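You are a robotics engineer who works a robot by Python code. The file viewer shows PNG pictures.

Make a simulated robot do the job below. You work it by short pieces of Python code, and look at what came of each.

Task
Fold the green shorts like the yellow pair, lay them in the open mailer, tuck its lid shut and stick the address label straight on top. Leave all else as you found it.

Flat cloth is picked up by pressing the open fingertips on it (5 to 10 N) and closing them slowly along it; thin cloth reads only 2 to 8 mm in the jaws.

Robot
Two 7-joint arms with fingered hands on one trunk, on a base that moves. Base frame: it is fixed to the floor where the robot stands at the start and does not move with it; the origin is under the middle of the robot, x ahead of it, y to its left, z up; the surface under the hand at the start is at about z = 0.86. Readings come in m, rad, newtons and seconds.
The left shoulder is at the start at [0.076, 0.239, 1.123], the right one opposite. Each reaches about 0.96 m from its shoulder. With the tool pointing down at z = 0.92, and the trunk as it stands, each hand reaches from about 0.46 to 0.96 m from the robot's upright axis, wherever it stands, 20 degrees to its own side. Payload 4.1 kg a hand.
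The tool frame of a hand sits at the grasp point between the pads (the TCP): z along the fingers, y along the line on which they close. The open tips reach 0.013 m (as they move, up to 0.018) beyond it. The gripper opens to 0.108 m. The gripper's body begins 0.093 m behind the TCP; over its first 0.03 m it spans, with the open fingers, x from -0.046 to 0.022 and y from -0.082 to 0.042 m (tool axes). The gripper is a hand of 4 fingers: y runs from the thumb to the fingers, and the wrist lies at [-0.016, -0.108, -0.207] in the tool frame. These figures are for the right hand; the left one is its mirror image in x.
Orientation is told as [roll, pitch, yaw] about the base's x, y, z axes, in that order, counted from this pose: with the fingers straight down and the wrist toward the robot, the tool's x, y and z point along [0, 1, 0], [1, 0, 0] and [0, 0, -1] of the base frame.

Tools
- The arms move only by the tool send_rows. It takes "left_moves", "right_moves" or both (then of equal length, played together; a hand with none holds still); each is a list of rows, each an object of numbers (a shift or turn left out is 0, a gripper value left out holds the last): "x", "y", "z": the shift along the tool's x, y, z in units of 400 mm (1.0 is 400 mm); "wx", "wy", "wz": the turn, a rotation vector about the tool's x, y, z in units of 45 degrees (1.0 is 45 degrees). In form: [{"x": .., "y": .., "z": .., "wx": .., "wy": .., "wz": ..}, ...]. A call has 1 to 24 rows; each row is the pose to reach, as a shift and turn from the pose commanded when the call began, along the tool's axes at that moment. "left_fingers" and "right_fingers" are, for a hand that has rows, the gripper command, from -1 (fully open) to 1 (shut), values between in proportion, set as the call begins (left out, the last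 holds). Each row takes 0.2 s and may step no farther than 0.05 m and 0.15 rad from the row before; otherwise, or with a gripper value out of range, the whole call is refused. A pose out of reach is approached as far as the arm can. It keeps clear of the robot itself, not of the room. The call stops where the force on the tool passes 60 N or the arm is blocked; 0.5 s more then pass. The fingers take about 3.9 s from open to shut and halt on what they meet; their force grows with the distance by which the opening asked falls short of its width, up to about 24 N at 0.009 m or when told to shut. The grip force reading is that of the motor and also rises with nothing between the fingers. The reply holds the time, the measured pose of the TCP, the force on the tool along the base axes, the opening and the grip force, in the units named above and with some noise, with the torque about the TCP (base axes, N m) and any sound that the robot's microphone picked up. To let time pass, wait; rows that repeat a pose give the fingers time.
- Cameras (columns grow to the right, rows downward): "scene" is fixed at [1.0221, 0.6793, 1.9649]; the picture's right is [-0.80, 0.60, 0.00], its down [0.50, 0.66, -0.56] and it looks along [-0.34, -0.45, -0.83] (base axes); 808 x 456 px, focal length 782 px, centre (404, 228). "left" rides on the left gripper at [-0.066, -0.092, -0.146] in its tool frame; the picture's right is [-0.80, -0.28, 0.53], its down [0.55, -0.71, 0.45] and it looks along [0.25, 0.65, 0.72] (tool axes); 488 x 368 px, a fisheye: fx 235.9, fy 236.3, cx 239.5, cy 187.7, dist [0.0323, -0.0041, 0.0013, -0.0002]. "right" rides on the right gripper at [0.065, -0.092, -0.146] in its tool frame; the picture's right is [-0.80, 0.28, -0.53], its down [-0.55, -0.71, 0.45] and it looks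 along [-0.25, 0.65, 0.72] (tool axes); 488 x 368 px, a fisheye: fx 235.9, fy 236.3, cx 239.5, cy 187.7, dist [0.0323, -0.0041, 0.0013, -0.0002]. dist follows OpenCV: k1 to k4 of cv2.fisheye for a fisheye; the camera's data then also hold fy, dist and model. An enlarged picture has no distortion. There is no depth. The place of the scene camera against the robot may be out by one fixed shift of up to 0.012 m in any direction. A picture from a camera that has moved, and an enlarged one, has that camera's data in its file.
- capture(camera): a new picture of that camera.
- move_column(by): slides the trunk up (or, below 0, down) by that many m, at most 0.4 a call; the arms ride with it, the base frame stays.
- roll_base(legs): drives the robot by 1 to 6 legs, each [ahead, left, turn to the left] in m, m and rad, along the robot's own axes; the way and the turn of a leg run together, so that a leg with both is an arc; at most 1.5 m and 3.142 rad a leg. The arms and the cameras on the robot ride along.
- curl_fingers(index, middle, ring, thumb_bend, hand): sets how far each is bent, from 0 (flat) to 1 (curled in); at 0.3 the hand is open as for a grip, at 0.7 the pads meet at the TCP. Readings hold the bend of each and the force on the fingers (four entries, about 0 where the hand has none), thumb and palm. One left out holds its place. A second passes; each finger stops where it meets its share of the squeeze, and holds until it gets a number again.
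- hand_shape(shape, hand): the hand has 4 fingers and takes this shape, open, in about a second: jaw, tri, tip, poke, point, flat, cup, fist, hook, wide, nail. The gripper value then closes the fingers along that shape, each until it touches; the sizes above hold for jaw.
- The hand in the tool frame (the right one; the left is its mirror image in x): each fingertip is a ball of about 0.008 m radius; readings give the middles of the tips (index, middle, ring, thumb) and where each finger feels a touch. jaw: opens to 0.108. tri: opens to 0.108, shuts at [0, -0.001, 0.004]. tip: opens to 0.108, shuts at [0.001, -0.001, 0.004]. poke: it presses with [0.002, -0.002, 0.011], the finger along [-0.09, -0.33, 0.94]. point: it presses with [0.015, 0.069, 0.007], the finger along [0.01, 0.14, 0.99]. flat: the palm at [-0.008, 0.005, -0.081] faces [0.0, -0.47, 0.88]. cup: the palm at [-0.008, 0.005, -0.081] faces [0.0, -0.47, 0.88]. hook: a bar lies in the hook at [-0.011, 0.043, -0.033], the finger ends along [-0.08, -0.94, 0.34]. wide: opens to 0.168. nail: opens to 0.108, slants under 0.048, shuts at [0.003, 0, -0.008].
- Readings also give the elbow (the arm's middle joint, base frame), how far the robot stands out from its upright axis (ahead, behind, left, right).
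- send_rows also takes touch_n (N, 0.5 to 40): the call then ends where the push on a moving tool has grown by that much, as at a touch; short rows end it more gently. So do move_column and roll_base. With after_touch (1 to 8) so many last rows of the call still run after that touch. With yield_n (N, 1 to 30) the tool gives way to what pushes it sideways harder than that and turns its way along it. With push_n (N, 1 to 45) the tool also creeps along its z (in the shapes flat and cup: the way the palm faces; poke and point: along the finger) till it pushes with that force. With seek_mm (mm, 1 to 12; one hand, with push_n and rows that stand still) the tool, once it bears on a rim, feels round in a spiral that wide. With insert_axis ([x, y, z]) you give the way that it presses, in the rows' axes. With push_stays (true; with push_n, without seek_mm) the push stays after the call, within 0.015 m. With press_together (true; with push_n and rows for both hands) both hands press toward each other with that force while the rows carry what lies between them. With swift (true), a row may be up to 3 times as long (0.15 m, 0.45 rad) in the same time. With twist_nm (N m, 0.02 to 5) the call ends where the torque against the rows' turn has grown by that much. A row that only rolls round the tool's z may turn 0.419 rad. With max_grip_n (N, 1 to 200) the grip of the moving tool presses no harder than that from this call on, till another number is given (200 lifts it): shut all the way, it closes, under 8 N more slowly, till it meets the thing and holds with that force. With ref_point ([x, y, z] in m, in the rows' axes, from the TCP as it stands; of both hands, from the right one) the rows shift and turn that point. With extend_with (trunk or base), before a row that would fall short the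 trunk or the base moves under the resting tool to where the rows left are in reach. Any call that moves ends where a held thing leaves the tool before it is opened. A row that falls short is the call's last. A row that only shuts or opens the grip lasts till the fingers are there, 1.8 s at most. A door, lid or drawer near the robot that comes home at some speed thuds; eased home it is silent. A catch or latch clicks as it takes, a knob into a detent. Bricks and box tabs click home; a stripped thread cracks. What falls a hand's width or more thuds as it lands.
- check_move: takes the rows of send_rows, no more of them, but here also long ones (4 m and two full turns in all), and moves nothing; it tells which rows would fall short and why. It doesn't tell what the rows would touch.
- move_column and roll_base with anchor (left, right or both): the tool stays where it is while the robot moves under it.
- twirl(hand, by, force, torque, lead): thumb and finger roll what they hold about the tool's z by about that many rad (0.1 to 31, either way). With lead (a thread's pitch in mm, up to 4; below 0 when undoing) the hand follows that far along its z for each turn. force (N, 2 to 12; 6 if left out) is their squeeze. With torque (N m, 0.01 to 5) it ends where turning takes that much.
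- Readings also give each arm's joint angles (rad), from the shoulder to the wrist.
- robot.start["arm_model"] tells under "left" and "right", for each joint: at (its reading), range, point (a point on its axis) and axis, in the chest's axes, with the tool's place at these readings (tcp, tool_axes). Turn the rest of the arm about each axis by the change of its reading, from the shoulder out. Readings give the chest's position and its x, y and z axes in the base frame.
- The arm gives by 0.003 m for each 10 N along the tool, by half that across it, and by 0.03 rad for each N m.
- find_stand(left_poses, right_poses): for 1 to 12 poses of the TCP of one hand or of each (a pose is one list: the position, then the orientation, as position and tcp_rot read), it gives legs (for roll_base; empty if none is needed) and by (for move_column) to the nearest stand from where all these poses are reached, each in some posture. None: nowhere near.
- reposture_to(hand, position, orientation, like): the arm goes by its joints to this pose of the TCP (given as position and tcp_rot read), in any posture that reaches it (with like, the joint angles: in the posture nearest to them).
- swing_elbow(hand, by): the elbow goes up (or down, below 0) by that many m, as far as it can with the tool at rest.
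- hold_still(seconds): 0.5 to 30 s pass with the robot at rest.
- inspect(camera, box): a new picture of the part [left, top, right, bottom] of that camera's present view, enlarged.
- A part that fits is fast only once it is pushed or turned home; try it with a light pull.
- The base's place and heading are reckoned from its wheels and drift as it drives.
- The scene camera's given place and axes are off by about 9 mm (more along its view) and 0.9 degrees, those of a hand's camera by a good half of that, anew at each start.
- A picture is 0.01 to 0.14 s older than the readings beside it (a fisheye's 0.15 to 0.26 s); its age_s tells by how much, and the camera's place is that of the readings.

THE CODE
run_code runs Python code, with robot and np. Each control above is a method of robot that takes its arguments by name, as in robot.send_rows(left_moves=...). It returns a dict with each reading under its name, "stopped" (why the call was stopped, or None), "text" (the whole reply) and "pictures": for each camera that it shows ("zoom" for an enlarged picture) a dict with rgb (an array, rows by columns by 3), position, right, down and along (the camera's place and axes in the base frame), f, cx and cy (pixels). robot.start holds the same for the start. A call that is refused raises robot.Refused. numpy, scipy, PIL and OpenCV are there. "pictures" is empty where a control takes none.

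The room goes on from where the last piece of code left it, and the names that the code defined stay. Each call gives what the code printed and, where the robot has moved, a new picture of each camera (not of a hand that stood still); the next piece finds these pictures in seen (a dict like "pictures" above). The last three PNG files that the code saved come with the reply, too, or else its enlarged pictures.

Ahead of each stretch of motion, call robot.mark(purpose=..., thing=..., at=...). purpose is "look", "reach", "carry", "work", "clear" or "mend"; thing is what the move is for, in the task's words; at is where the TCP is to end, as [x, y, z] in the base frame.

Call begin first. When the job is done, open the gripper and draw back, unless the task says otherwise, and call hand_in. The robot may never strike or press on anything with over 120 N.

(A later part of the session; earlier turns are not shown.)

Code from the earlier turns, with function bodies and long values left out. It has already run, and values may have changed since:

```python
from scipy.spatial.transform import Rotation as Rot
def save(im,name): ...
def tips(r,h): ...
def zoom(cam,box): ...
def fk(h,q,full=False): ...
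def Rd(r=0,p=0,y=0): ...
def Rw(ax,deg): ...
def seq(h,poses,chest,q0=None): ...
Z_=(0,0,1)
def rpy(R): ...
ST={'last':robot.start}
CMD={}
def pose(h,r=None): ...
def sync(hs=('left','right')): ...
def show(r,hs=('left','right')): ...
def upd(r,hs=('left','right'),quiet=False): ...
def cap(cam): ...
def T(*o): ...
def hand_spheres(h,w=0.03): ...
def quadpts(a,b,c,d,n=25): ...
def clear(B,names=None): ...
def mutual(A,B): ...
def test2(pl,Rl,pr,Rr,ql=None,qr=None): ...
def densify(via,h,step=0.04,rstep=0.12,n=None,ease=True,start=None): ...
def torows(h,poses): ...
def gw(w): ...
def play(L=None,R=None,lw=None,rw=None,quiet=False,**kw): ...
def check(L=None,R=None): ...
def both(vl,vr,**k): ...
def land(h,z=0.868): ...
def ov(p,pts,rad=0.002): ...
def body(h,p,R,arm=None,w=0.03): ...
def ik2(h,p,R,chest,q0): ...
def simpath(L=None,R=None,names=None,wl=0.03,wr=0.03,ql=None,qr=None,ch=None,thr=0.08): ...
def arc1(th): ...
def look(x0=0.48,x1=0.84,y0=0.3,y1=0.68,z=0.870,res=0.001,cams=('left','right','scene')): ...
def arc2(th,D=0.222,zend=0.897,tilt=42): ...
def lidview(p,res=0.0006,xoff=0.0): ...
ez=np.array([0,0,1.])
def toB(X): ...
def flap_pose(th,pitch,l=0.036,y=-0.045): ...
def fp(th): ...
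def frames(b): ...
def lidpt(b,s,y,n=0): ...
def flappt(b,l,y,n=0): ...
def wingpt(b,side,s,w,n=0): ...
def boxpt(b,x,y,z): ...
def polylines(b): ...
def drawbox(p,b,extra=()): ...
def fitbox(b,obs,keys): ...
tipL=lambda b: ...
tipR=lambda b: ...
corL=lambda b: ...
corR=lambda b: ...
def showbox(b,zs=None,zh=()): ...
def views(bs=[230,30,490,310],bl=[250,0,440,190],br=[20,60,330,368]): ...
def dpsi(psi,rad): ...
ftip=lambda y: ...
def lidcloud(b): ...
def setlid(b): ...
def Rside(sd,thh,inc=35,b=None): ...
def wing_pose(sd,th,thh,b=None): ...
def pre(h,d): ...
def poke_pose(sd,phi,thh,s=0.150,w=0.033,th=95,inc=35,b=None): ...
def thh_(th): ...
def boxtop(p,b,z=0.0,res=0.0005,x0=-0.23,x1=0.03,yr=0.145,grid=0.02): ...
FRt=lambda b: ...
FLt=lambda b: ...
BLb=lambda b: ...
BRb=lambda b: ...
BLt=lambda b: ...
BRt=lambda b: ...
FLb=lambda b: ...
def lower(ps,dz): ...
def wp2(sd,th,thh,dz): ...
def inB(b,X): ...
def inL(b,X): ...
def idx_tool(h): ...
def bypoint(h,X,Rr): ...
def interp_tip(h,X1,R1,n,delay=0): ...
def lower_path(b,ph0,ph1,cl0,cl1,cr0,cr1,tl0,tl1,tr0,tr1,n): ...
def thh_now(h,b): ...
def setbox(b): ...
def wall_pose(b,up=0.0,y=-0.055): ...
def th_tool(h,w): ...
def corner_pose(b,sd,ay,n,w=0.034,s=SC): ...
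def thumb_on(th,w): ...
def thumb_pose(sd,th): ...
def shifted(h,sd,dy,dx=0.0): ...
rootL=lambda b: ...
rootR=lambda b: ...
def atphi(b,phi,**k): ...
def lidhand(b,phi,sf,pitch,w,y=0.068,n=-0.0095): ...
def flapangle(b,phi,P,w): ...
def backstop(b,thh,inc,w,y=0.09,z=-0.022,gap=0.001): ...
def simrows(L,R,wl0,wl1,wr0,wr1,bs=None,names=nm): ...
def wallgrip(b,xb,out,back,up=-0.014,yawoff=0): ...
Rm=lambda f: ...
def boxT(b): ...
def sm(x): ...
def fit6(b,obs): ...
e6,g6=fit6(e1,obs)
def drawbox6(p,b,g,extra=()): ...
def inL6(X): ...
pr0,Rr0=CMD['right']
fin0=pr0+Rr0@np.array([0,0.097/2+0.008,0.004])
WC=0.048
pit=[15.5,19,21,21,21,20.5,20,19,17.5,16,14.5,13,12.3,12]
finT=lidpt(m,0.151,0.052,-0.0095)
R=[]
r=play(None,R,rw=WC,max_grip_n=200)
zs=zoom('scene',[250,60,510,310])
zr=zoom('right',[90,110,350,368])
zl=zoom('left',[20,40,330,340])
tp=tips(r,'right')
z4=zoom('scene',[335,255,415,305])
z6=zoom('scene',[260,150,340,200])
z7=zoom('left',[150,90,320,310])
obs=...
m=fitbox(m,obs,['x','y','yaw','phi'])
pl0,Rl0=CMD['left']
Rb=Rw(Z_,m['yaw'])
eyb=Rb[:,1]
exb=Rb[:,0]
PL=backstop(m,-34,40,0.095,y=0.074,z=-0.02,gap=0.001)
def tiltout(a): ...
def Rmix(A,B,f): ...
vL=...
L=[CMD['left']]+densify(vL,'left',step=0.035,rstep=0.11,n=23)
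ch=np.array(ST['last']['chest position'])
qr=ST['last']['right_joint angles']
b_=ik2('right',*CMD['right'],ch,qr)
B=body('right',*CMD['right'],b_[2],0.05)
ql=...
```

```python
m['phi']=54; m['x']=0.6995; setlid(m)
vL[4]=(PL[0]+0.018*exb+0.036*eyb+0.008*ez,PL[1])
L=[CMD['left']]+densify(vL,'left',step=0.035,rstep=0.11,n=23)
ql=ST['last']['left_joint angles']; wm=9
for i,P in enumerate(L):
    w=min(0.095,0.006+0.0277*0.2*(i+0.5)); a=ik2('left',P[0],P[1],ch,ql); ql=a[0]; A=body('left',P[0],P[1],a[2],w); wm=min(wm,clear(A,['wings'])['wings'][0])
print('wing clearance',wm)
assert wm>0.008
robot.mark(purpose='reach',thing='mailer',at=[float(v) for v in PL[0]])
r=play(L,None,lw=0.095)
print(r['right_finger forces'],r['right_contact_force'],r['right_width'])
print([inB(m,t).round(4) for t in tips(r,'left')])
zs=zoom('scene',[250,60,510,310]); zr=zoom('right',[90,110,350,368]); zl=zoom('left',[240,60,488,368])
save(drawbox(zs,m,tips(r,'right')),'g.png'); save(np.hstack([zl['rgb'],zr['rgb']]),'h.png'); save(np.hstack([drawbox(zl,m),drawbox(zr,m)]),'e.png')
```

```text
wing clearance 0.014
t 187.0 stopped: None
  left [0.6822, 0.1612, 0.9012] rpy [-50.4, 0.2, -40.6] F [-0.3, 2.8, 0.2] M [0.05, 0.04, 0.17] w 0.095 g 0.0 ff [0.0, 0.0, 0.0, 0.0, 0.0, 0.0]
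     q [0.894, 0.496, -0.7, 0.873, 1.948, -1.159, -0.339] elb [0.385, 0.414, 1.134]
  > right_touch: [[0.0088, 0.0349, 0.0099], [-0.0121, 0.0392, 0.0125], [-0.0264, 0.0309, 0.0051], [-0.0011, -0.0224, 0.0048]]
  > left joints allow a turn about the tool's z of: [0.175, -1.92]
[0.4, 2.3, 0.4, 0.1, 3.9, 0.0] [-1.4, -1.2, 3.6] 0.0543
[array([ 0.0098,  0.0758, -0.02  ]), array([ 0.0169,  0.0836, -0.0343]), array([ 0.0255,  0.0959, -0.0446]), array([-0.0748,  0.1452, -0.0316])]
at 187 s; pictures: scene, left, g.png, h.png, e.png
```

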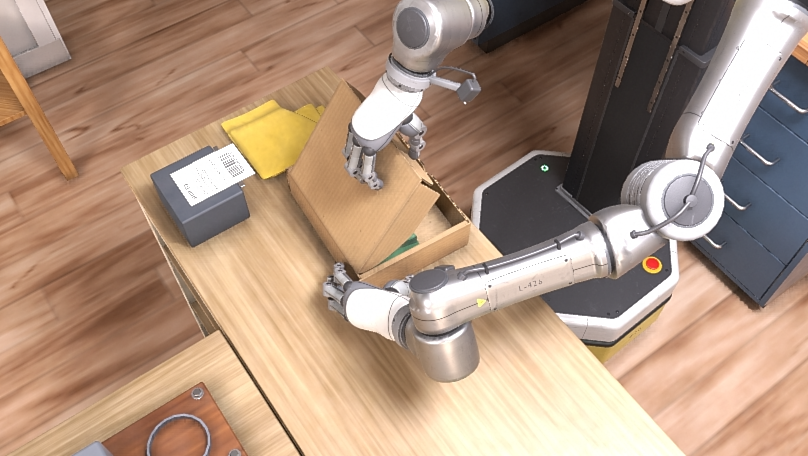

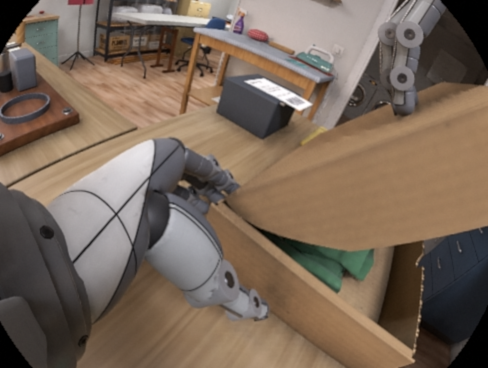

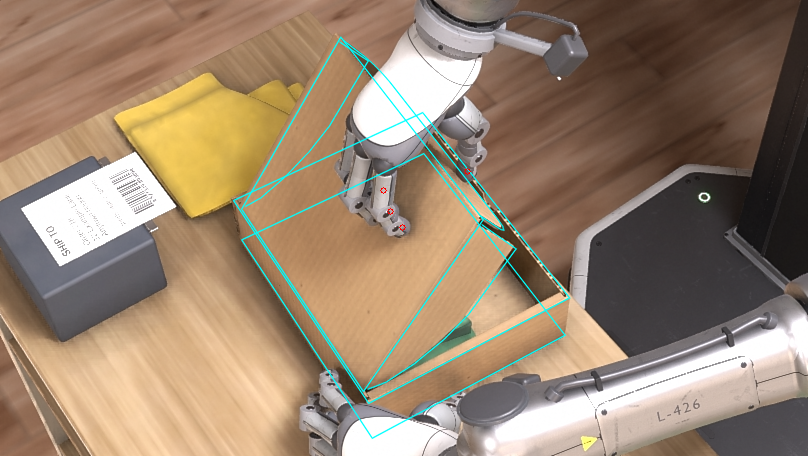

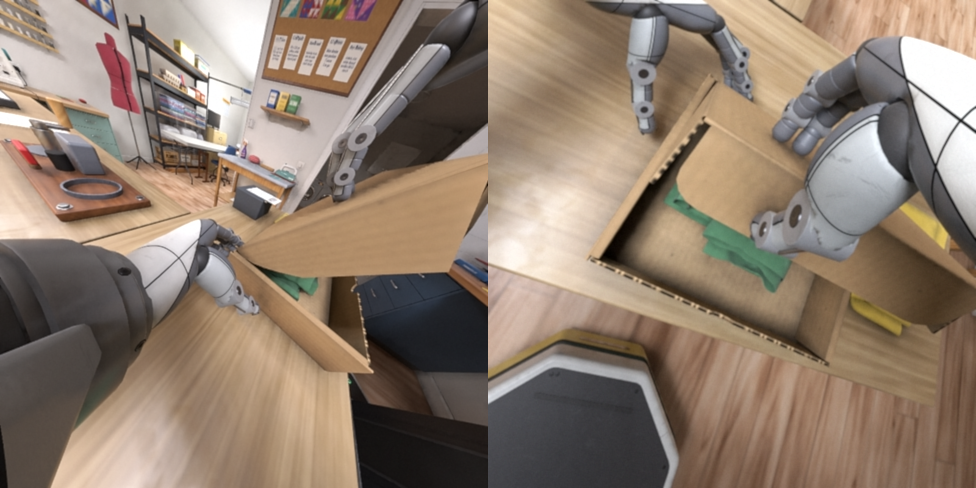

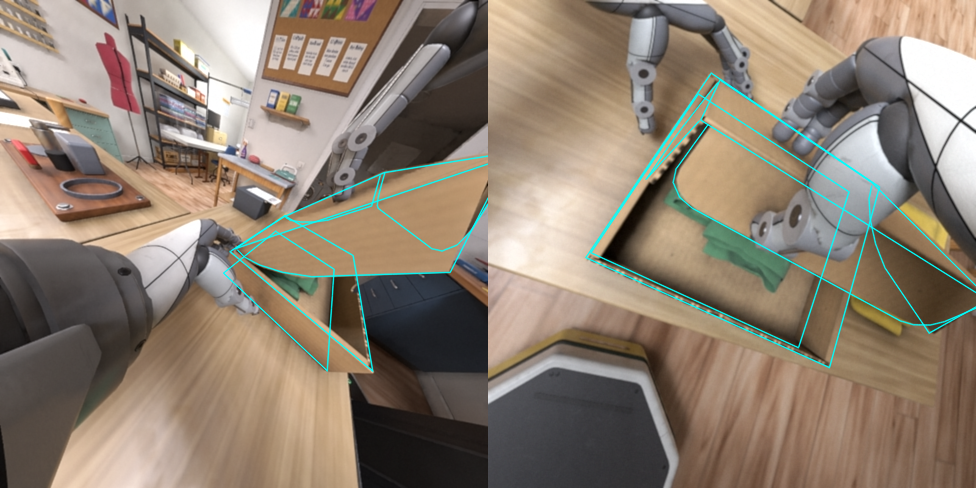

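```python
def abouthinge(b,P,dphi):
    o,ex,ey,es,en=frames(b); Q=Rw(ey,dphi); return o+Q@(P[0]-o),Q@P[1]
CMD['right']=pose('right'); P0=CMD['right']
print(inL(atphi(m,32),abouthinge(m,P0,-22)[0]),inL(m,P0[0]),rpy(abouthinge(m,P0,-22)[1]))
assert np.allclose(inL(atphi(m,32),abouthinge(m,P0,-22)[0]),inL(m,P0[0]),atol=1e-6)
R=[abouthinge(m,P0,-22*(i+1)/12) for i in range(12)]
robot.mark(purpose='work',thing='mailer lid',at=[float(v) for v in R[-1][0]])
r=play(None,R,touch_n=10)
m['phi']=32
print(r['left_finger forces'],r['right_finger forces']); print([inL(m,t).round(4) for t in tips(r,'right')])
zs=zoom('scene',[270,80,510,310]); zr=zoom('right',[90,110,380,368]); zl=zoom('left',[240,60,488,368])
save(zs['rgb'],'g.png'); save(np.hstack([zl['rgb'],zr['rgb']]),'h.png'); save(np.hstack([drawbox(zl,m),drawbox(zr,m)]),'e.png')
```

```text
[0.16976597 0.05071347 0.01334425] [0.16976597 0.05071347 0.01334425] [ 0.00772388 -0.14985103 -0.13758334]
t 188.5 stopped: stopped in row 5 (right hand): the force on the tool changed by as much as was asked; the commanded pose now lies on the row's line, as far along as the tool got
  right [0.5863, 0.1087, 1.0492] rpy [0.1, 8.0, -8.0] F [-0.7, -0.9, 3.4] M [0.28, -0.02, 0.21] w 0.0541 g 5.2 ff [0.8, 2.2, 0.6, 0.1, 3.1, 0.1]
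     q [1.482, 0.525, -1.52, 1.937, 0.967, -1.496, 1.932] elb [0.459, -0.234, 1.323]
  > right_touch: [[0.0085, 0.0348, 0.0084], [-0.011, 0.0381, 0.012], [-0.0274, 0.0318, 0.0052], [-0.002, -0.0212, 0.0049]]
  > right joints allow a turn about the tool's z of: [1.92, -4.189]
  > stopped in row 5 (right hand): the force on the tool changed by as much as was asked; the commanded pose now lies on the row's line, as far along as the tool got
[0.1, 0.0, 0.0, 0.0, 0.0, 0.1] [0.8, 2.2, 0.6, 0.1, 3.1, 0.1]
[array([ 0.1292,  0.0581, -0.0534]), array([ 0.1285,  0.0396, -0.0533]), array([ 0.1345,  0.0223, -0.055 ]), array([ 0.191 ,  0.0495, -0.0268])]
at 189 s; pictures: scene, right, g.png, h.png, e.png
```

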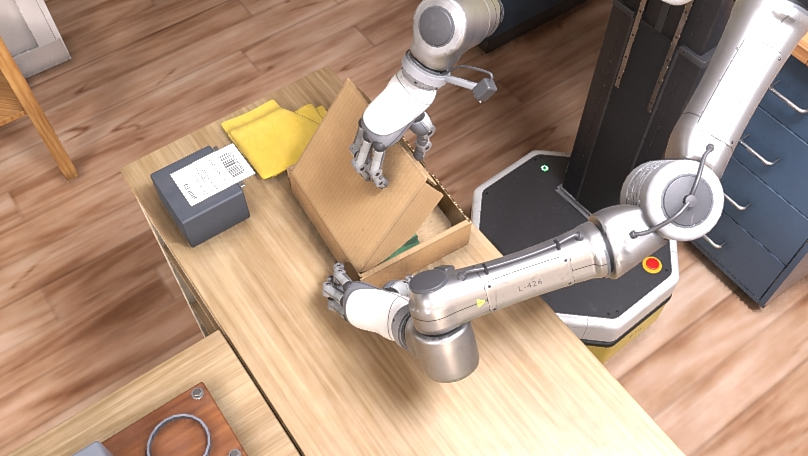

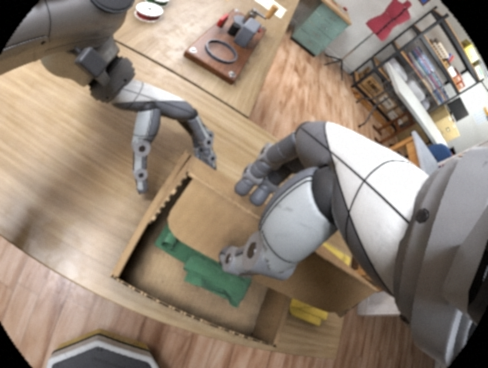

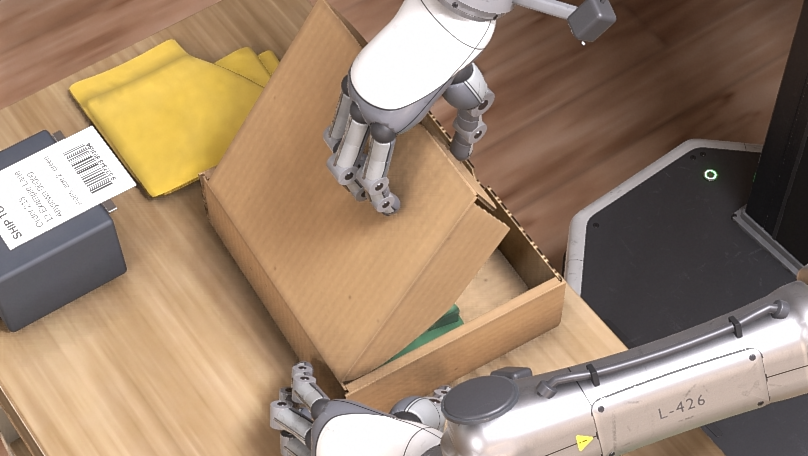

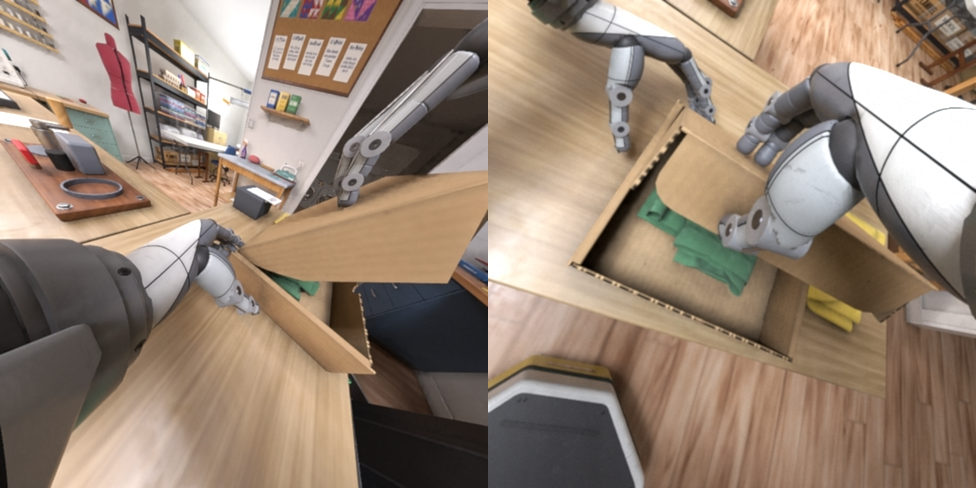

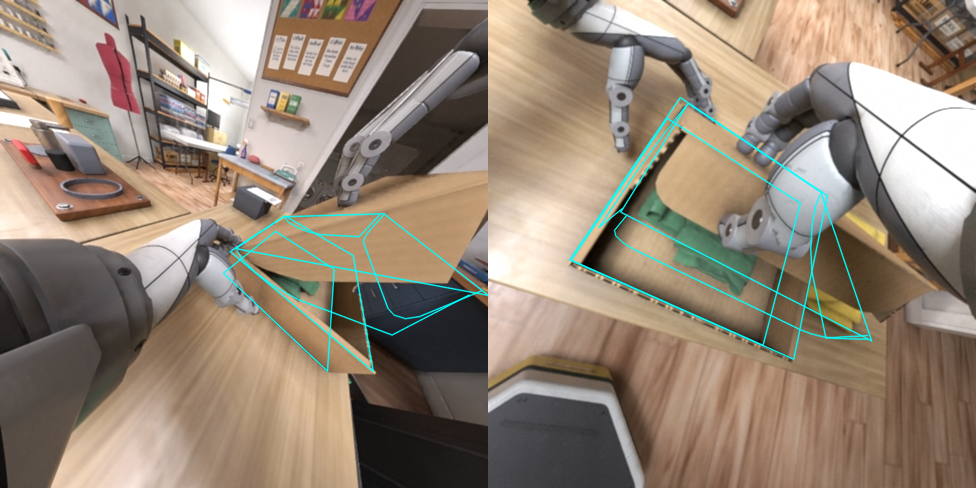

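```python
z4=zoom('scene',[345,235,435,290]); z7=zoom('left',[205,165,365,285]); z8=zoom('right',[255,230,385,360])
save(z4['rgb'],'g.png'); save(np.hstack([z7['rgb'],z8['rgb']]),'h.png')
for ph in (50,51,52): print(ph,[inL(atphi(m,ph),t).round(4) for t in tips(ST['last'],'right')])
print(r['text'])
```

```text
50 [array([ 0.1394,  0.0581, -0.0109]), array([ 0.1387,  0.0396, -0.011 ]), array([ 0.1449,  0.0223, -0.0108]), array([0.1899, 0.0495, 0.0335])]
51 [array([ 0.1396,  0.0581, -0.0085]), array([ 0.1389,  0.0396, -0.0086]), array([ 0.1451,  0.0223, -0.0082]), array([0.1893, 0.0495, 0.0369])]
52 [array([ 0.1397,  0.0581, -0.006 ]), array([ 0.139 ,  0.0396, -0.0061]), array([ 0.1452,  0.0223, -0.0057]), array([0.1886, 0.0495, 0.0402])]
time_s: 188.5
left_position: [0.6824, 0.1609, 0.901]
left_tcp_rot: [-0.88, 0.002, -0.709]
left_contact_force: [-0.5, 2.5, 0.8]
left_moment: [0.02, 0.02, 0.2]
left_width: 0.095
left_grip_force: 0.0
left_shape: jaw
left_bend: [0.35, 0.35, 0.35, 0.35]
left_finger forces: [0.1, 0.0, 0.0, 0.0, 0.0, 0.1]
left_fingertips: [[-0.0092, 0.054, 0.0033], [0.0085, 0.0555, 0.0044], [0.026, 0.0558, -0.0006], [0.0063, -0.0549, 0.0033]]
left_joint angles: [0.894, 0.494, -0.698, 0.871, 1.948, -1.161, -0.339]
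left_elbow: [0.385, 0.414, 1.134]
right_position: [0.5863, 0.1087, 1.0492]
right_tcp_rot: [0.002, 0.14, -0.14]
right_contact_force: [-0.7, -0.9, 3.4]
right_moment: [0.28, -0.02, 0.21]
right_width: 0.0541
right_grip_force: 5.2
right_shape: jaw
right_bend: [0.46, 0.46, 0.49, 0.55]
right_finger forces: [0.8, 2.2, 0.6, 0.1, 3.1, 0.1]
right_fingertips: [[0.0089, 0.039, 0.004], [-0.0095, 0.0401, 0.0043], [-0.0269, 0.0358, 0.0002], [-0.0015, -0.028, 0.0032]]
right_touch: [[0.0085, 0.0348, 0.0084], [-0.011, 0.0381, 0.012], [-0.0274, 0.0318, 0.0052], [-0.002, -0.0212, 0.0049]]
right_joint angles: [1.482, 0.525, -1.52, 1.937, 0.967, -1.496, 1.932]
right_elbow: [0.459, -0.234, 1.323]
right joints allow a turn about the tool's z of: [1.92, -4.189]
trunk travel left (down, up): [-0.826, 0.114]
robot x, y, heading: [-0.01, 0.0612, 0.004]
stands out: [0.79, 0.29, 0.44, 0.36]
chest position: [-0.0057, 0.0612, 1.319]
chest axes: [[1.0, 0.0021, -0.0049], [-0.0021, 1.0, -0.0008], [0.0049, 0.0008, 1.0]]
stopped in row 5 (right hand): the force on the tool changed by as much as was asked; the commanded pose now lies on the row's line, as far along as the tool got
at 189 s; pictures: g.png, h.png
```

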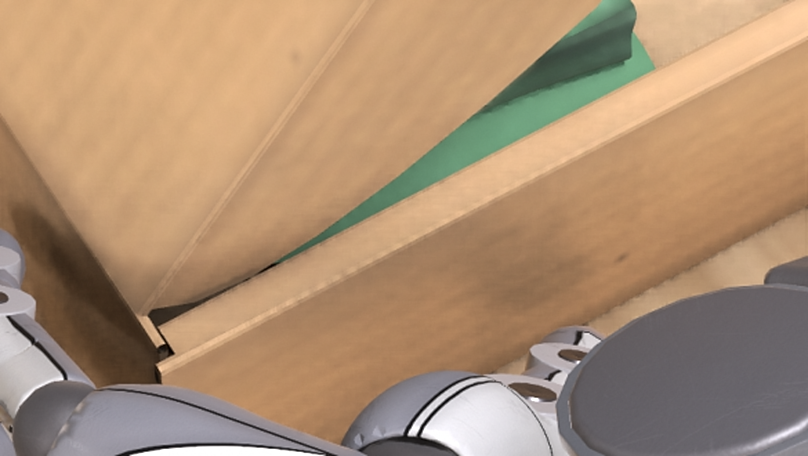

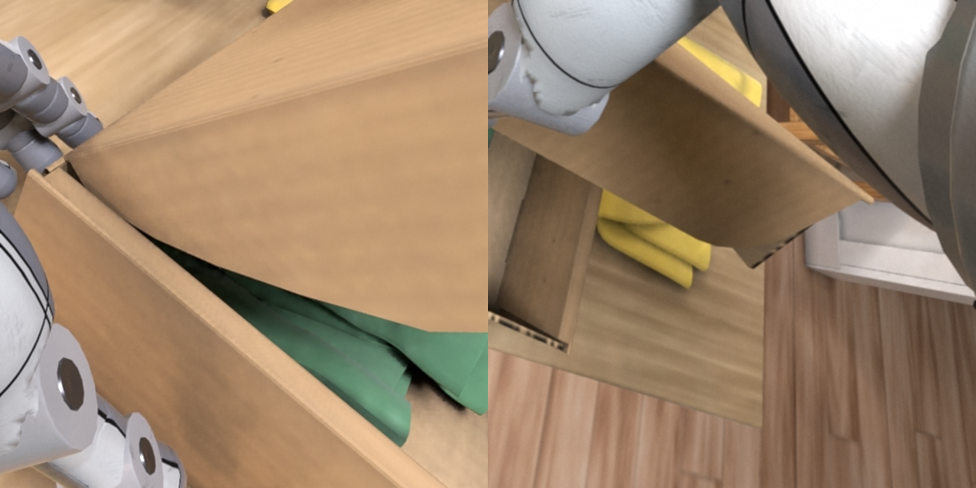

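```python
m['phi']=54; CMD['right']=pose('right')
R=[abouthinge(m,P0,-dd) for dd in (5.2,6.6,7.8,8.6,8.6)]
robot.mark(purpose='work',thing='mailer lid',at=[float(v) for v in R[-1][0]])
r=play(None,R)
print(CMD['right'][0]-pose('right')[0])
for ph in (45,46,47,48): print(ph,[inL(atphi(m,ph),t).round(4) for t in tips(r,'right')])
z4=zoom('scene',[345,215,455,290]); z7=zoom('left',[205,165,365,285]); z8b=zoom('right',[255,230,385,360])
save(z4['rgb'],'g.png'); save(np.hstack([z7['rgb'],z8b['rgb']]),'h.png')
```

```text
t 190.0 stopped: None
  right [0.5768, 0.11, 1.0381] rpy [0.5, 4.7, -7.7] F [-0.2, -3.0, 7.4] M [0.3, 0.14, 0.5] w 0.0539 g 5.2 ff [1.3, 4.2, 0.6, 0.0, 3.9, 0.0]
     q [1.459, 0.515, -1.555, 1.979, 0.871, -1.518, 1.995] elb [0.458, -0.233, 1.313]
  > right_touch: [[0.0085, 0.0343, 0.0089], [-0.0122, 0.0381, 0.0122], [-0.0269, 0.0304, 0.0044], [-0.0027, -0.0213, 0.0052]]
  > right joints allow a turn about the tool's z of: [1.222, -1.396]
[ 0.00049272  0.00023133 -0.00059191]
45 [array([ 0.1382,  0.0585, -0.0103]), array([ 0.1389,  0.0406, -0.0104]), array([ 0.1435,  0.0227, -0.0103]), array([0.1899, 0.0496, 0.0326])]
46 [array([ 0.1383,  0.0585, -0.0079]), array([ 0.1391,  0.0406, -0.0079]), array([ 0.1436,  0.0227, -0.0078]), array([0.1893, 0.0496, 0.036 ])]
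47 [array([ 0.1385,  0.0585, -0.0055]), array([ 0.1392,  0.0406, -0.0055]), array([ 0.1437,  0.0227, -0.0053]), array([0.1886, 0.0496, 0.0393])]
48 [array([ 0.1385,  0.0585, -0.0031]), array([ 0.1393,  0.0406, -0.0031]), array([ 0.1438,  0.0227, -0.0028]), array([0.1879, 0.0496, 0.0425])]
at 190 s; pictures: scene, right, g.png, h.png
```

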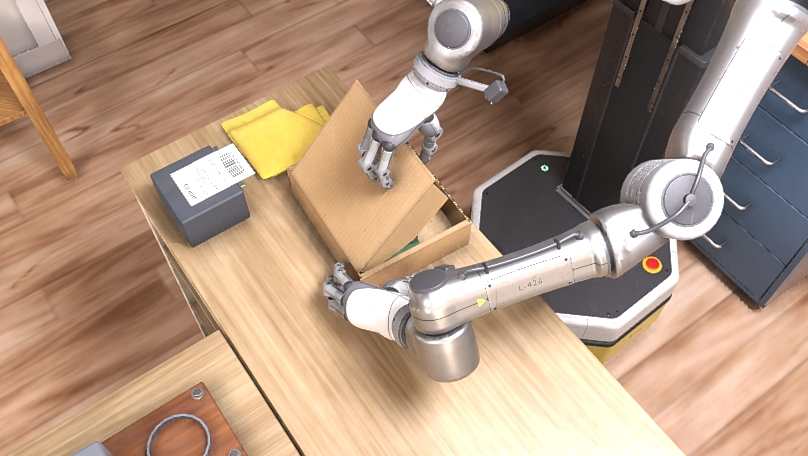

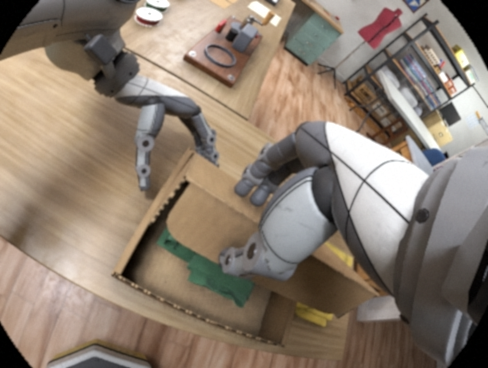

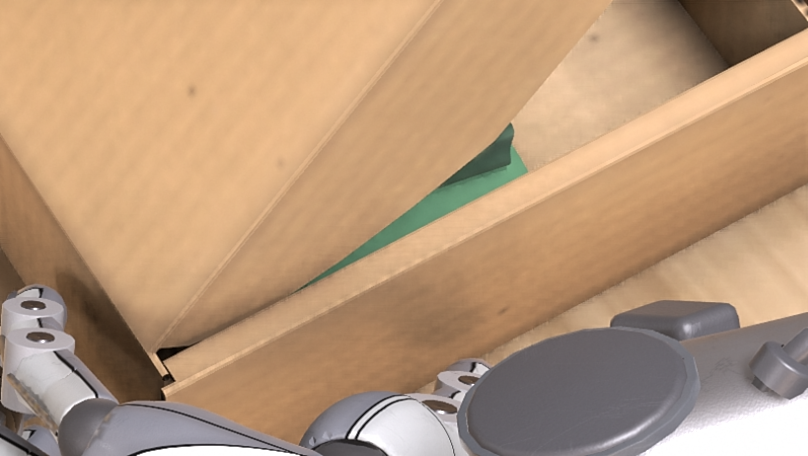

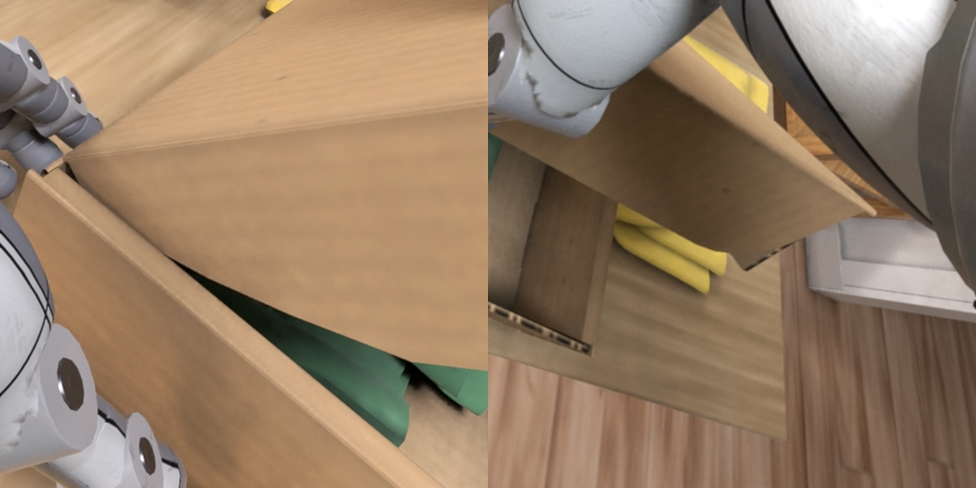

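```python
R=[abouthinge(m,P0,-dd) for dd in np.linspace(8.6,22,9)[1:]]
robot.mark(purpose='work',thing='mailer lid',at=[float(v) for v in R[-1][0]])
r=play(None,R,touch_n=16)
print(CMD['right'][0]-pose('right')[0], r['left_finger forces'])
for ph in (31,32,33,36,40): print(ph,[inL(atphi(m,ph),t).round(4) for t in tips(r,'right')])
z4=zoom('scene',[285,120,485,300]); z7=zoom('left',[215,130,488,368]); z8b=zoom('right',[90,110,390,368])
save(z4['rgb'],'g.png'); save(np.hstack([z7['rgb'],z8b['rgb']]),'h.png')
```

```text
t 192.0 stopped: None
  right [0.554, 0.113, 1.0052] rpy [0.6, -8.9, -7.7] F [-1.2, -1.4, 5.7] M [0.21, 0.19, 0.4] w 0.0539 g 4.9 ff [1.5, 3.3, 0.7, 0.1, 3.5, 0.0]
     q [1.414, 0.442, -1.723, 2.059, 0.557, -1.662, 2.201] elb [0.458, -0.214, 1.282]
  > right_touch: [[0.0073, 0.0355, 0.0087], [-0.0115, 0.039, 0.0126], [-0.0268, 0.0326, 0.0051], [-0.0019, -0.0212, 0.0053]]
  > right joints allow a turn about the tool's z of: [0.873, -3.84]
[ 0.00109557 -0.00026471 -0.00055431] [0.0, 0.1, 0.1, 0.0, 0.0, 0.0]
31 [array([ 0.1386,  0.0589, -0.0116]), array([ 0.1382,  0.041 , -0.0116]), array([ 0.1439,  0.0232, -0.0118]), array([0.1907, 0.05  , 0.0309])]
32 [array([ 0.1388,  0.0589, -0.0092]), array([ 0.1384,  0.041 , -0.0092]), array([ 0.1441,  0.0232, -0.0093]), array([0.1901, 0.05  , 0.0342])]
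33 [array([ 0.139 ,  0.0589, -0.0068]), array([ 0.1386,  0.041 , -0.0068]), array([ 0.1443,  0.0232, -0.0068]), array([0.1895, 0.05  , 0.0376])]
36 [array([0.1391, 0.0589, 0.0005]), array([0.1387, 0.041 , 0.0004]), array([0.1444, 0.0232, 0.0008]), array([0.1872, 0.05  , 0.0474])]
40 [array([0.1387, 0.0589, 0.0102]), array([0.1384, 0.041 , 0.0101]), array([0.144 , 0.0232, 0.0109]), array([0.1835, 0.05  , 0.0604])]
at 192 s; pictures: scene, right, g.png, h.png
```

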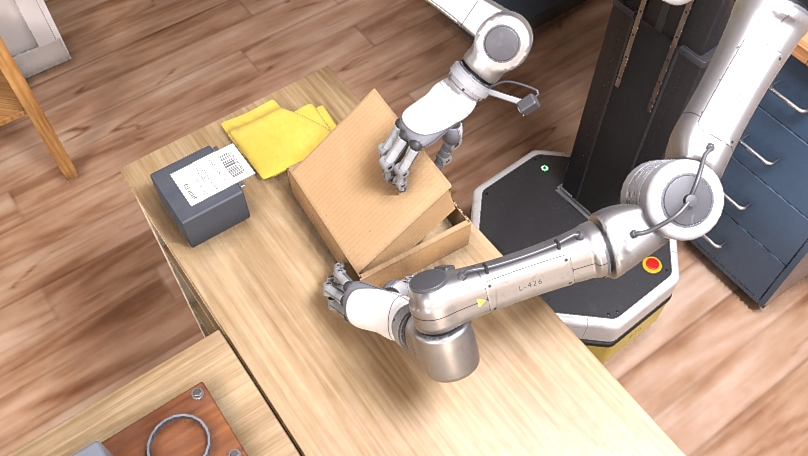

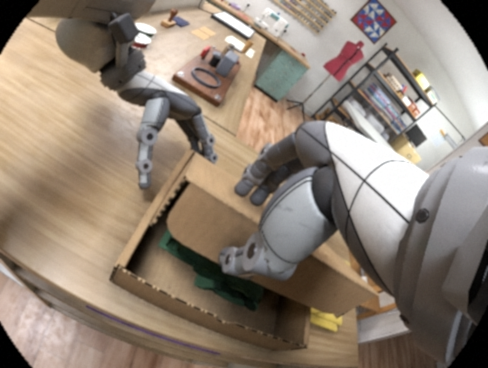

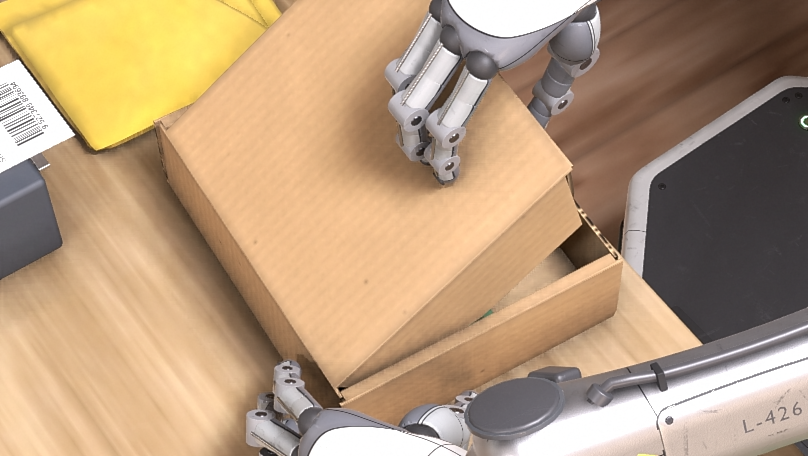

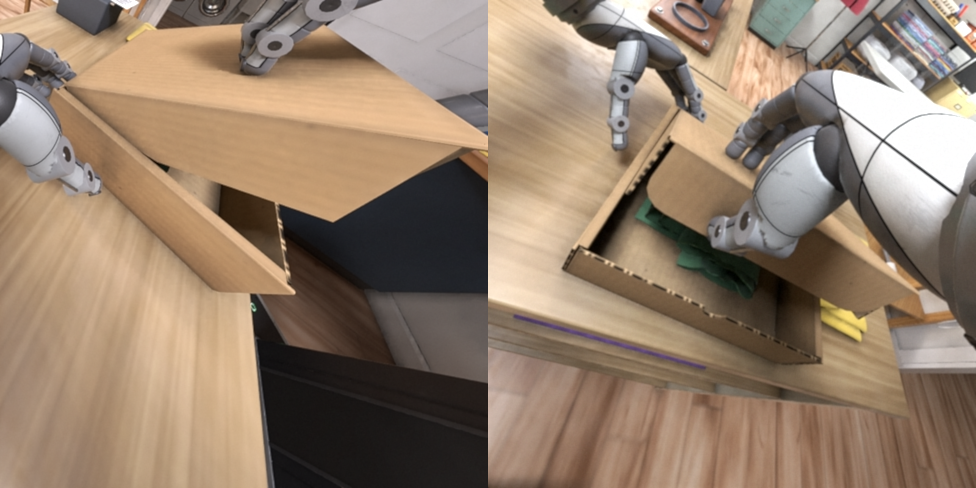

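```python
R=[abouthinge(m,P0,-dd) for dd in np.linspace(22,40.2,11)[1:]]
robot.mark(purpose='work',thing='mailer lid',at=[float(v) for v in R[-1][0]])
r=play(None,R,touch_n=16)
print(CMD['right'][0]-pose('right')[0], r['left_finger forces'])
for ph in (13,14,15): print(ph,[inL(atphi(m,ph),t).round(4) for t in tips(r,'right')])
print([inB(m,t).round(4) for t in tips(r,'right')])
z4=zoom('scene',[285,120,485,300]); z7=zoom('left',[215,130,488,368]); z8b=zoom('right',[90,110,390,368])
mm=atphi(m,14,tf=111,wl=88,wr=88)
save(drawbox(z4,mm),'g.png'); save(np.hstack([z7['rgb'],z8b['rgb']]),'h.png'); save(np.hstack([drawbox(z7,mm),drawbox(z8b,mm)]),'e.png')
```

```text
t 194.6 stopped: None
  right [0.5372, 0.1152, 0.9531] rpy [1.3, -26.9, -7.9] F [-0.7, -0.6, 3.6] M [-0.14, 0.26, 0.39] w 0.0548 g 4.7 ff [1.4, 2.6, 1.1, 0.1, 3.5, 0.1]
     q [1.318, 0.291, -1.967, 1.974, 0.197, -1.868, 2.384] elb [0.4471, -0.174, 1.223]
  > right_touch: [[0.0078, 0.0363, 0.0093], [-0.0138, 0.0404, 0.0122], [-0.0286, 0.0334, 0.0055], [-0.0023, -0.0208, 0.005]]
  > right joints allow a turn about the tool's z of: [0.524, -4.014]
[ 0.00099524 -0.00055825  0.00043581] [0.0, 0.0, 0.0, 0.0, 0.1, 0.1]
13 [array([ 0.1378,  0.0603, -0.0106]), array([ 0.1373,  0.0402, -0.0119]), array([ 0.1435,  0.0234, -0.0105]), array([0.1888, 0.0496, 0.0307])]
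14 [array([ 0.1379,  0.0603, -0.0082]), array([ 0.1374,  0.0402, -0.0095]), array([ 0.1437,  0.0234, -0.008 ]), array([0.1883, 0.0496, 0.034 ])]
15 [array([ 0.1381,  0.0603, -0.0057]), array([ 0.1376,  0.0402, -0.0071]), array([ 0.1438,  0.0234, -0.0055]), array([0.1877, 0.0496, 0.0373])]
[array([-0.1319,  0.0603,  0.0413]), array([-0.1311,  0.0402,  0.0424]), array([-0.1375,  0.0234,  0.0426]), array([-0.1909,  0.0496,  0.0125])]
at 195 s; pictures: scene, right, g.png, h.png, e.png
```

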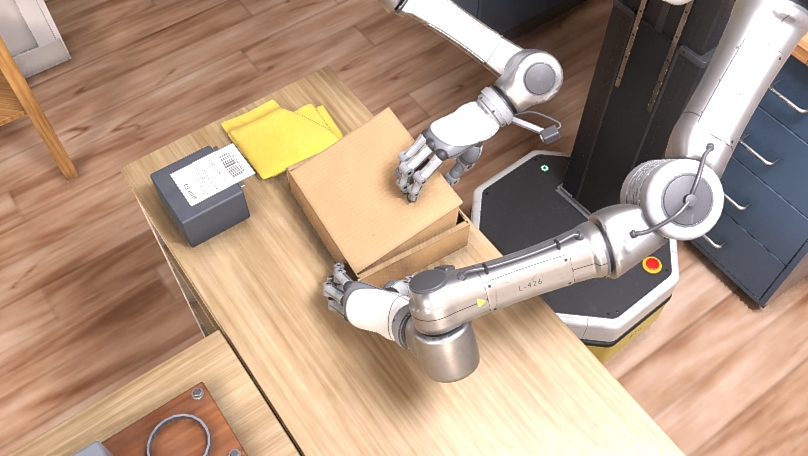

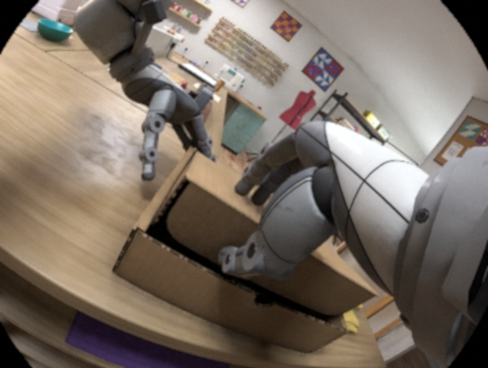

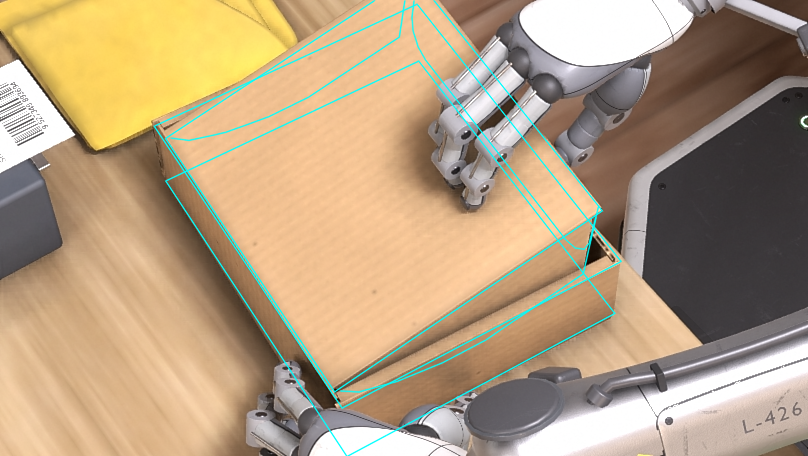

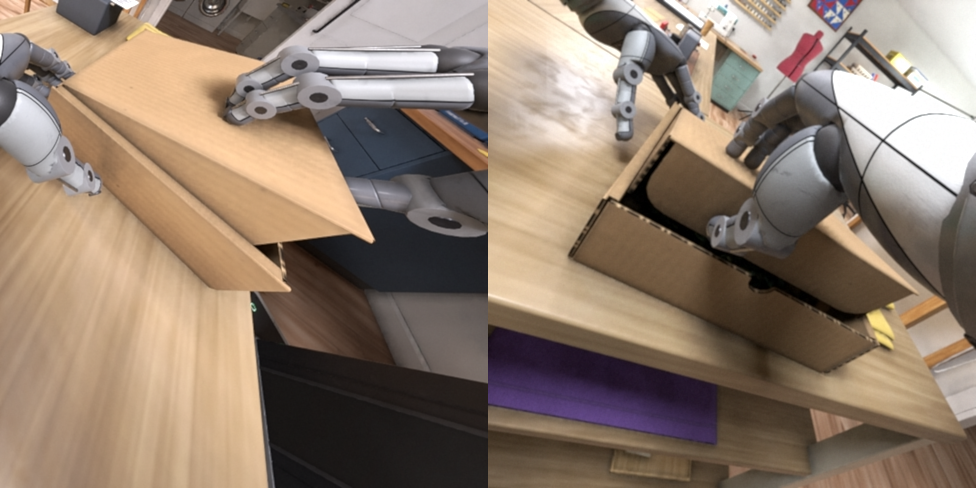

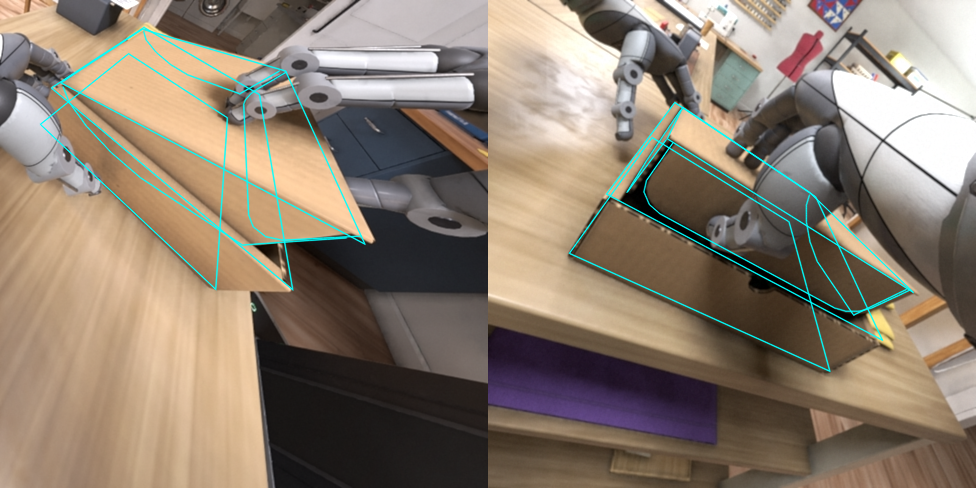

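```python
Pn=CMD['right']; ft=np.array(ST['last']['right_fingertips']); fm=np.array([0,ft[:2,1].mean(),0.004]); tm=ft[3]; dd=np.linalg.norm((fm-tm)[1:])
s1,y1,n1=inL(atphi(m,14),Pn[0]+Pn[1]@fm); print(s1,y1,n1,dd)
R=[]; N=14
for i in range(1,N+1):
    u=i/N; u=u-0.4*np.sin(2*np.pi*u)/(2*np.pi); ph=14-14.9*u
    X=lidpt(atphi(m,ph),s1+0.010*sm((u-0.2)/0.5),y1,n1); zt=np.interp(u,[0,0.15,0.6,1],[0.0125,0.011,0.012,0.016])
    pt=-np.degrees(np.arcsin((inB(m,X)[2]-zt)/dd)); Rr_=Rw(Z_,-7.3)@Rd(0,pt,0); P=(X-Rr_@fm,Rr_); R.append(P)
    print(round(ph,1),round(pt,1),inB(m,P[0]+Rr_@tm).round(4))
robot.mark(purpose='work',thing='mailer lid',at=[float(v) for v in R[-1][0]])
r=play(None,R+[R[-1]],touch_n=18)
print([inB(m,t).round(4) for t in tips(r,'right')], r['left_finger forces'])
z4=zoom('scene',[285,120,485,300]); z7=zoom('left',[215,130,488,368]); z8b=zoom('right',[90,110,390,368])
save(z4['rgb'],'g.png'); save(np.hstack([z7['rgb'],z8b['rgb']]),'h.png')
```

```text
0.13664018240974393 0.04972436247586586 -0.00932089835757922 0.06625611292552559
13.3 -25.5 [-0.191   0.0484  0.0129]
12.6 -24.4 [-0.192   0.0484  0.0124]
11.7 -23.0 [-0.1932  0.0484  0.0118]
10.7 -20.6 [-0.195   0.0485  0.012 ]
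9.4 -17.9 [-0.1978  0.0485  0.0122]
8.0 -15.1 [-0.2017  0.0485  0.0124]
6.6 -12.0 [-0.2061  0.0485  0.0127]
5.1 -8.8 [-0.2098  0.0485  0.0129]
3.7 -5.0 [-0.2118  0.0485  0.0138]
2.4 -1.5 [-0.2124  0.0485  0.0147]
1.4 1.4 [-0.2126  0.0485  0.0154]
0.5 3.9 [-0.2126  0.0485  0.016 ]
-0.2 6.0 [-0.2125  0.0485  0.0165]
-0.9 7.8 [-0.2123  0.0485  0.0169]
t 197.3 stopped: stopped in row 12 (right hand): the held thing left the tool; the commanded pose is now the measured one
  right [0.5194, 0.1171, 0.9436] rpy [0.3, 2.2, -7.1] F [-0.5, -1.6, 1.6] M [0.19, -0.09, 0.22] w 0.0473 g 0.0 ff [0.1, 1.8, 0.0, 0.0, 0.0, 0.0]
     q [1.323, 0.419, -1.721, 2.016, 0.632, -1.56, 2.166] elb [0.45, -0.216, 1.245]
  > right_touch: [-, [-0.0142, 0.0311, 0.0129], -, -]
  > right joints allow a turn about the tool's z of: [1.047, -4.014]
  > stopped in row 12 (right hand): the held thing left the tool; the commanded pose is now the measured one
[array([-0.1555,  0.0599,  0.0125]), array([-0.1544,  0.0409,  0.0114]), array([-0.1554,  0.0235,  0.0173]), array([-0.2188,  0.0487,  0.0159])] [0.1, 0.0, 0.0, 0.0, 0.0, 0.0]
at 197 s; pictures: scene, right, g.png, h.png
```

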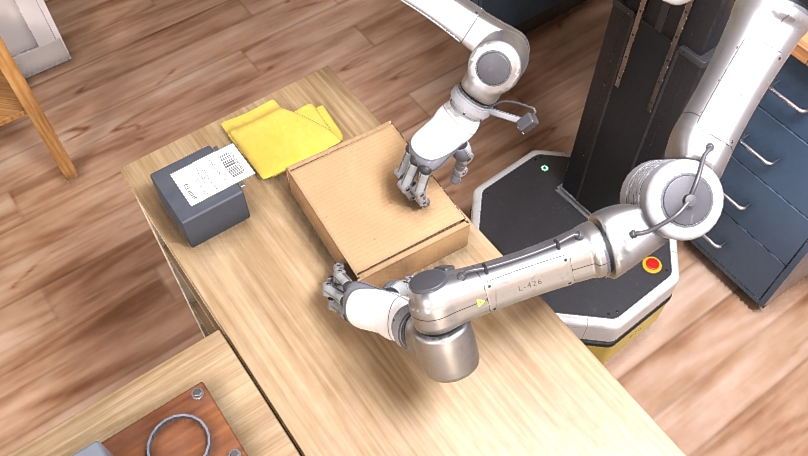

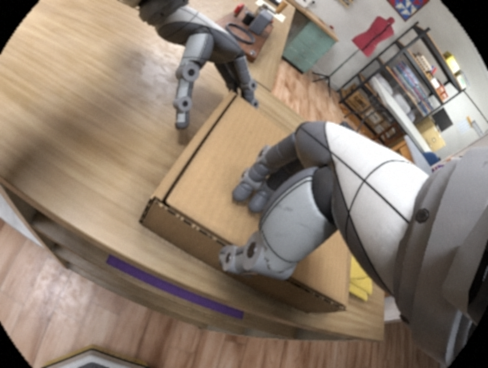

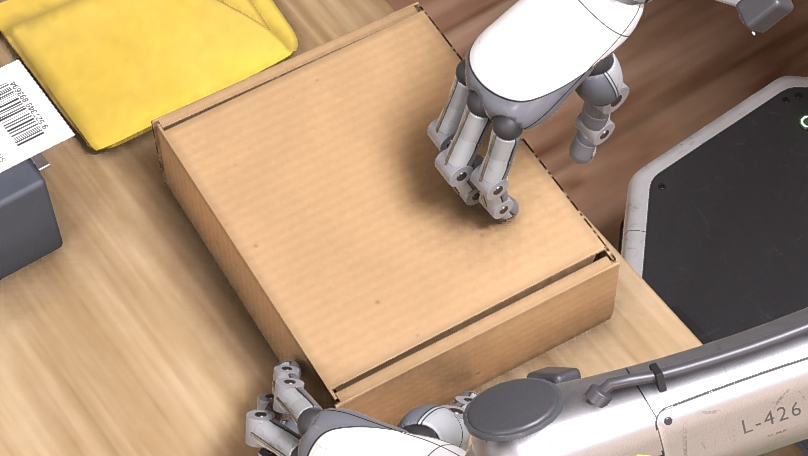

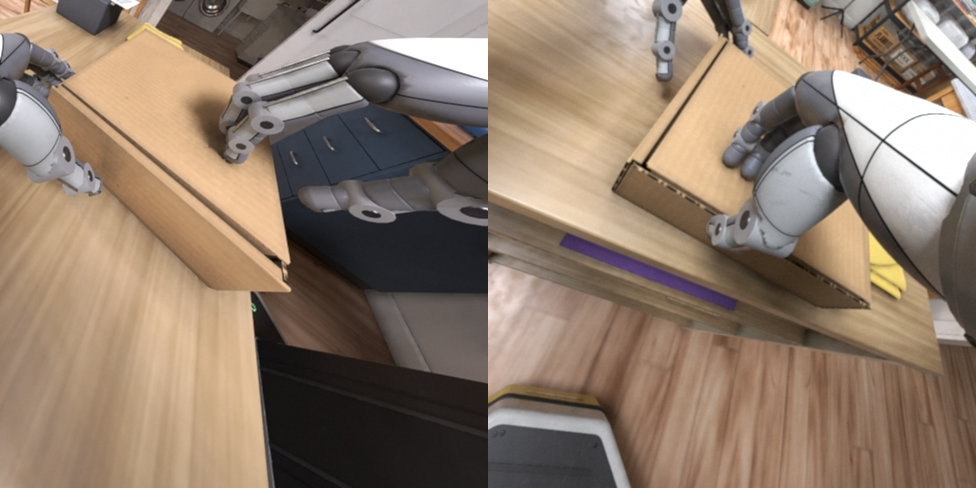

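```python
p,Rr_=CMD['right']
R=[(p-ez*k,Rr_) for k in (0.002,0.004,0.0055,0.0055)]
robot.mark(purpose='work',thing='mailer lid',at=[float(v) for v in R[-1][0]])
r=play(None,R,touch_n=12)
print([inB(m,t).round(4) for t in tips(r,'right')])
z7=zoom('left',[330,250,470,368]); z8b=zoom('right',[110,160,240,290])
save(np.hstack([z7['rgb'],z8b['rgb']]),'h.png')
z9=zoom('scene',[140,120,290,250]); save(z9['rgb'],'g.png')
```

```text
t 198.6 stopped: None
  right [0.5193, 0.1175, 0.9394] rpy [0.3, 2.1, -7.1] F [-0.8, 0.7, 4.1] M [0.01, 0.05, 0.29] w 0.0473 g 0.0 ff [0.1, 2.9, 0.1, 0.1, 0.0, 0.0]
     q [1.314, 0.415, -1.726, 2.009, 0.621, -1.557, 2.168] elb [0.45, -0.216, 1.242]
  > right_touch: [-, [-0.0143, 0.0296, 0.0127], -, -]
  > right joints allow a turn about the tool's z of: [1.047, -4.014]
[array([-0.1545,  0.0603,  0.0075]), array([-0.1567,  0.0414,  0.0085]), array([-0.1556,  0.0239,  0.0131]), array([-0.219 ,  0.0491,  0.0117])]
at 199 s; pictures: scene, right, h.png, g.png
```

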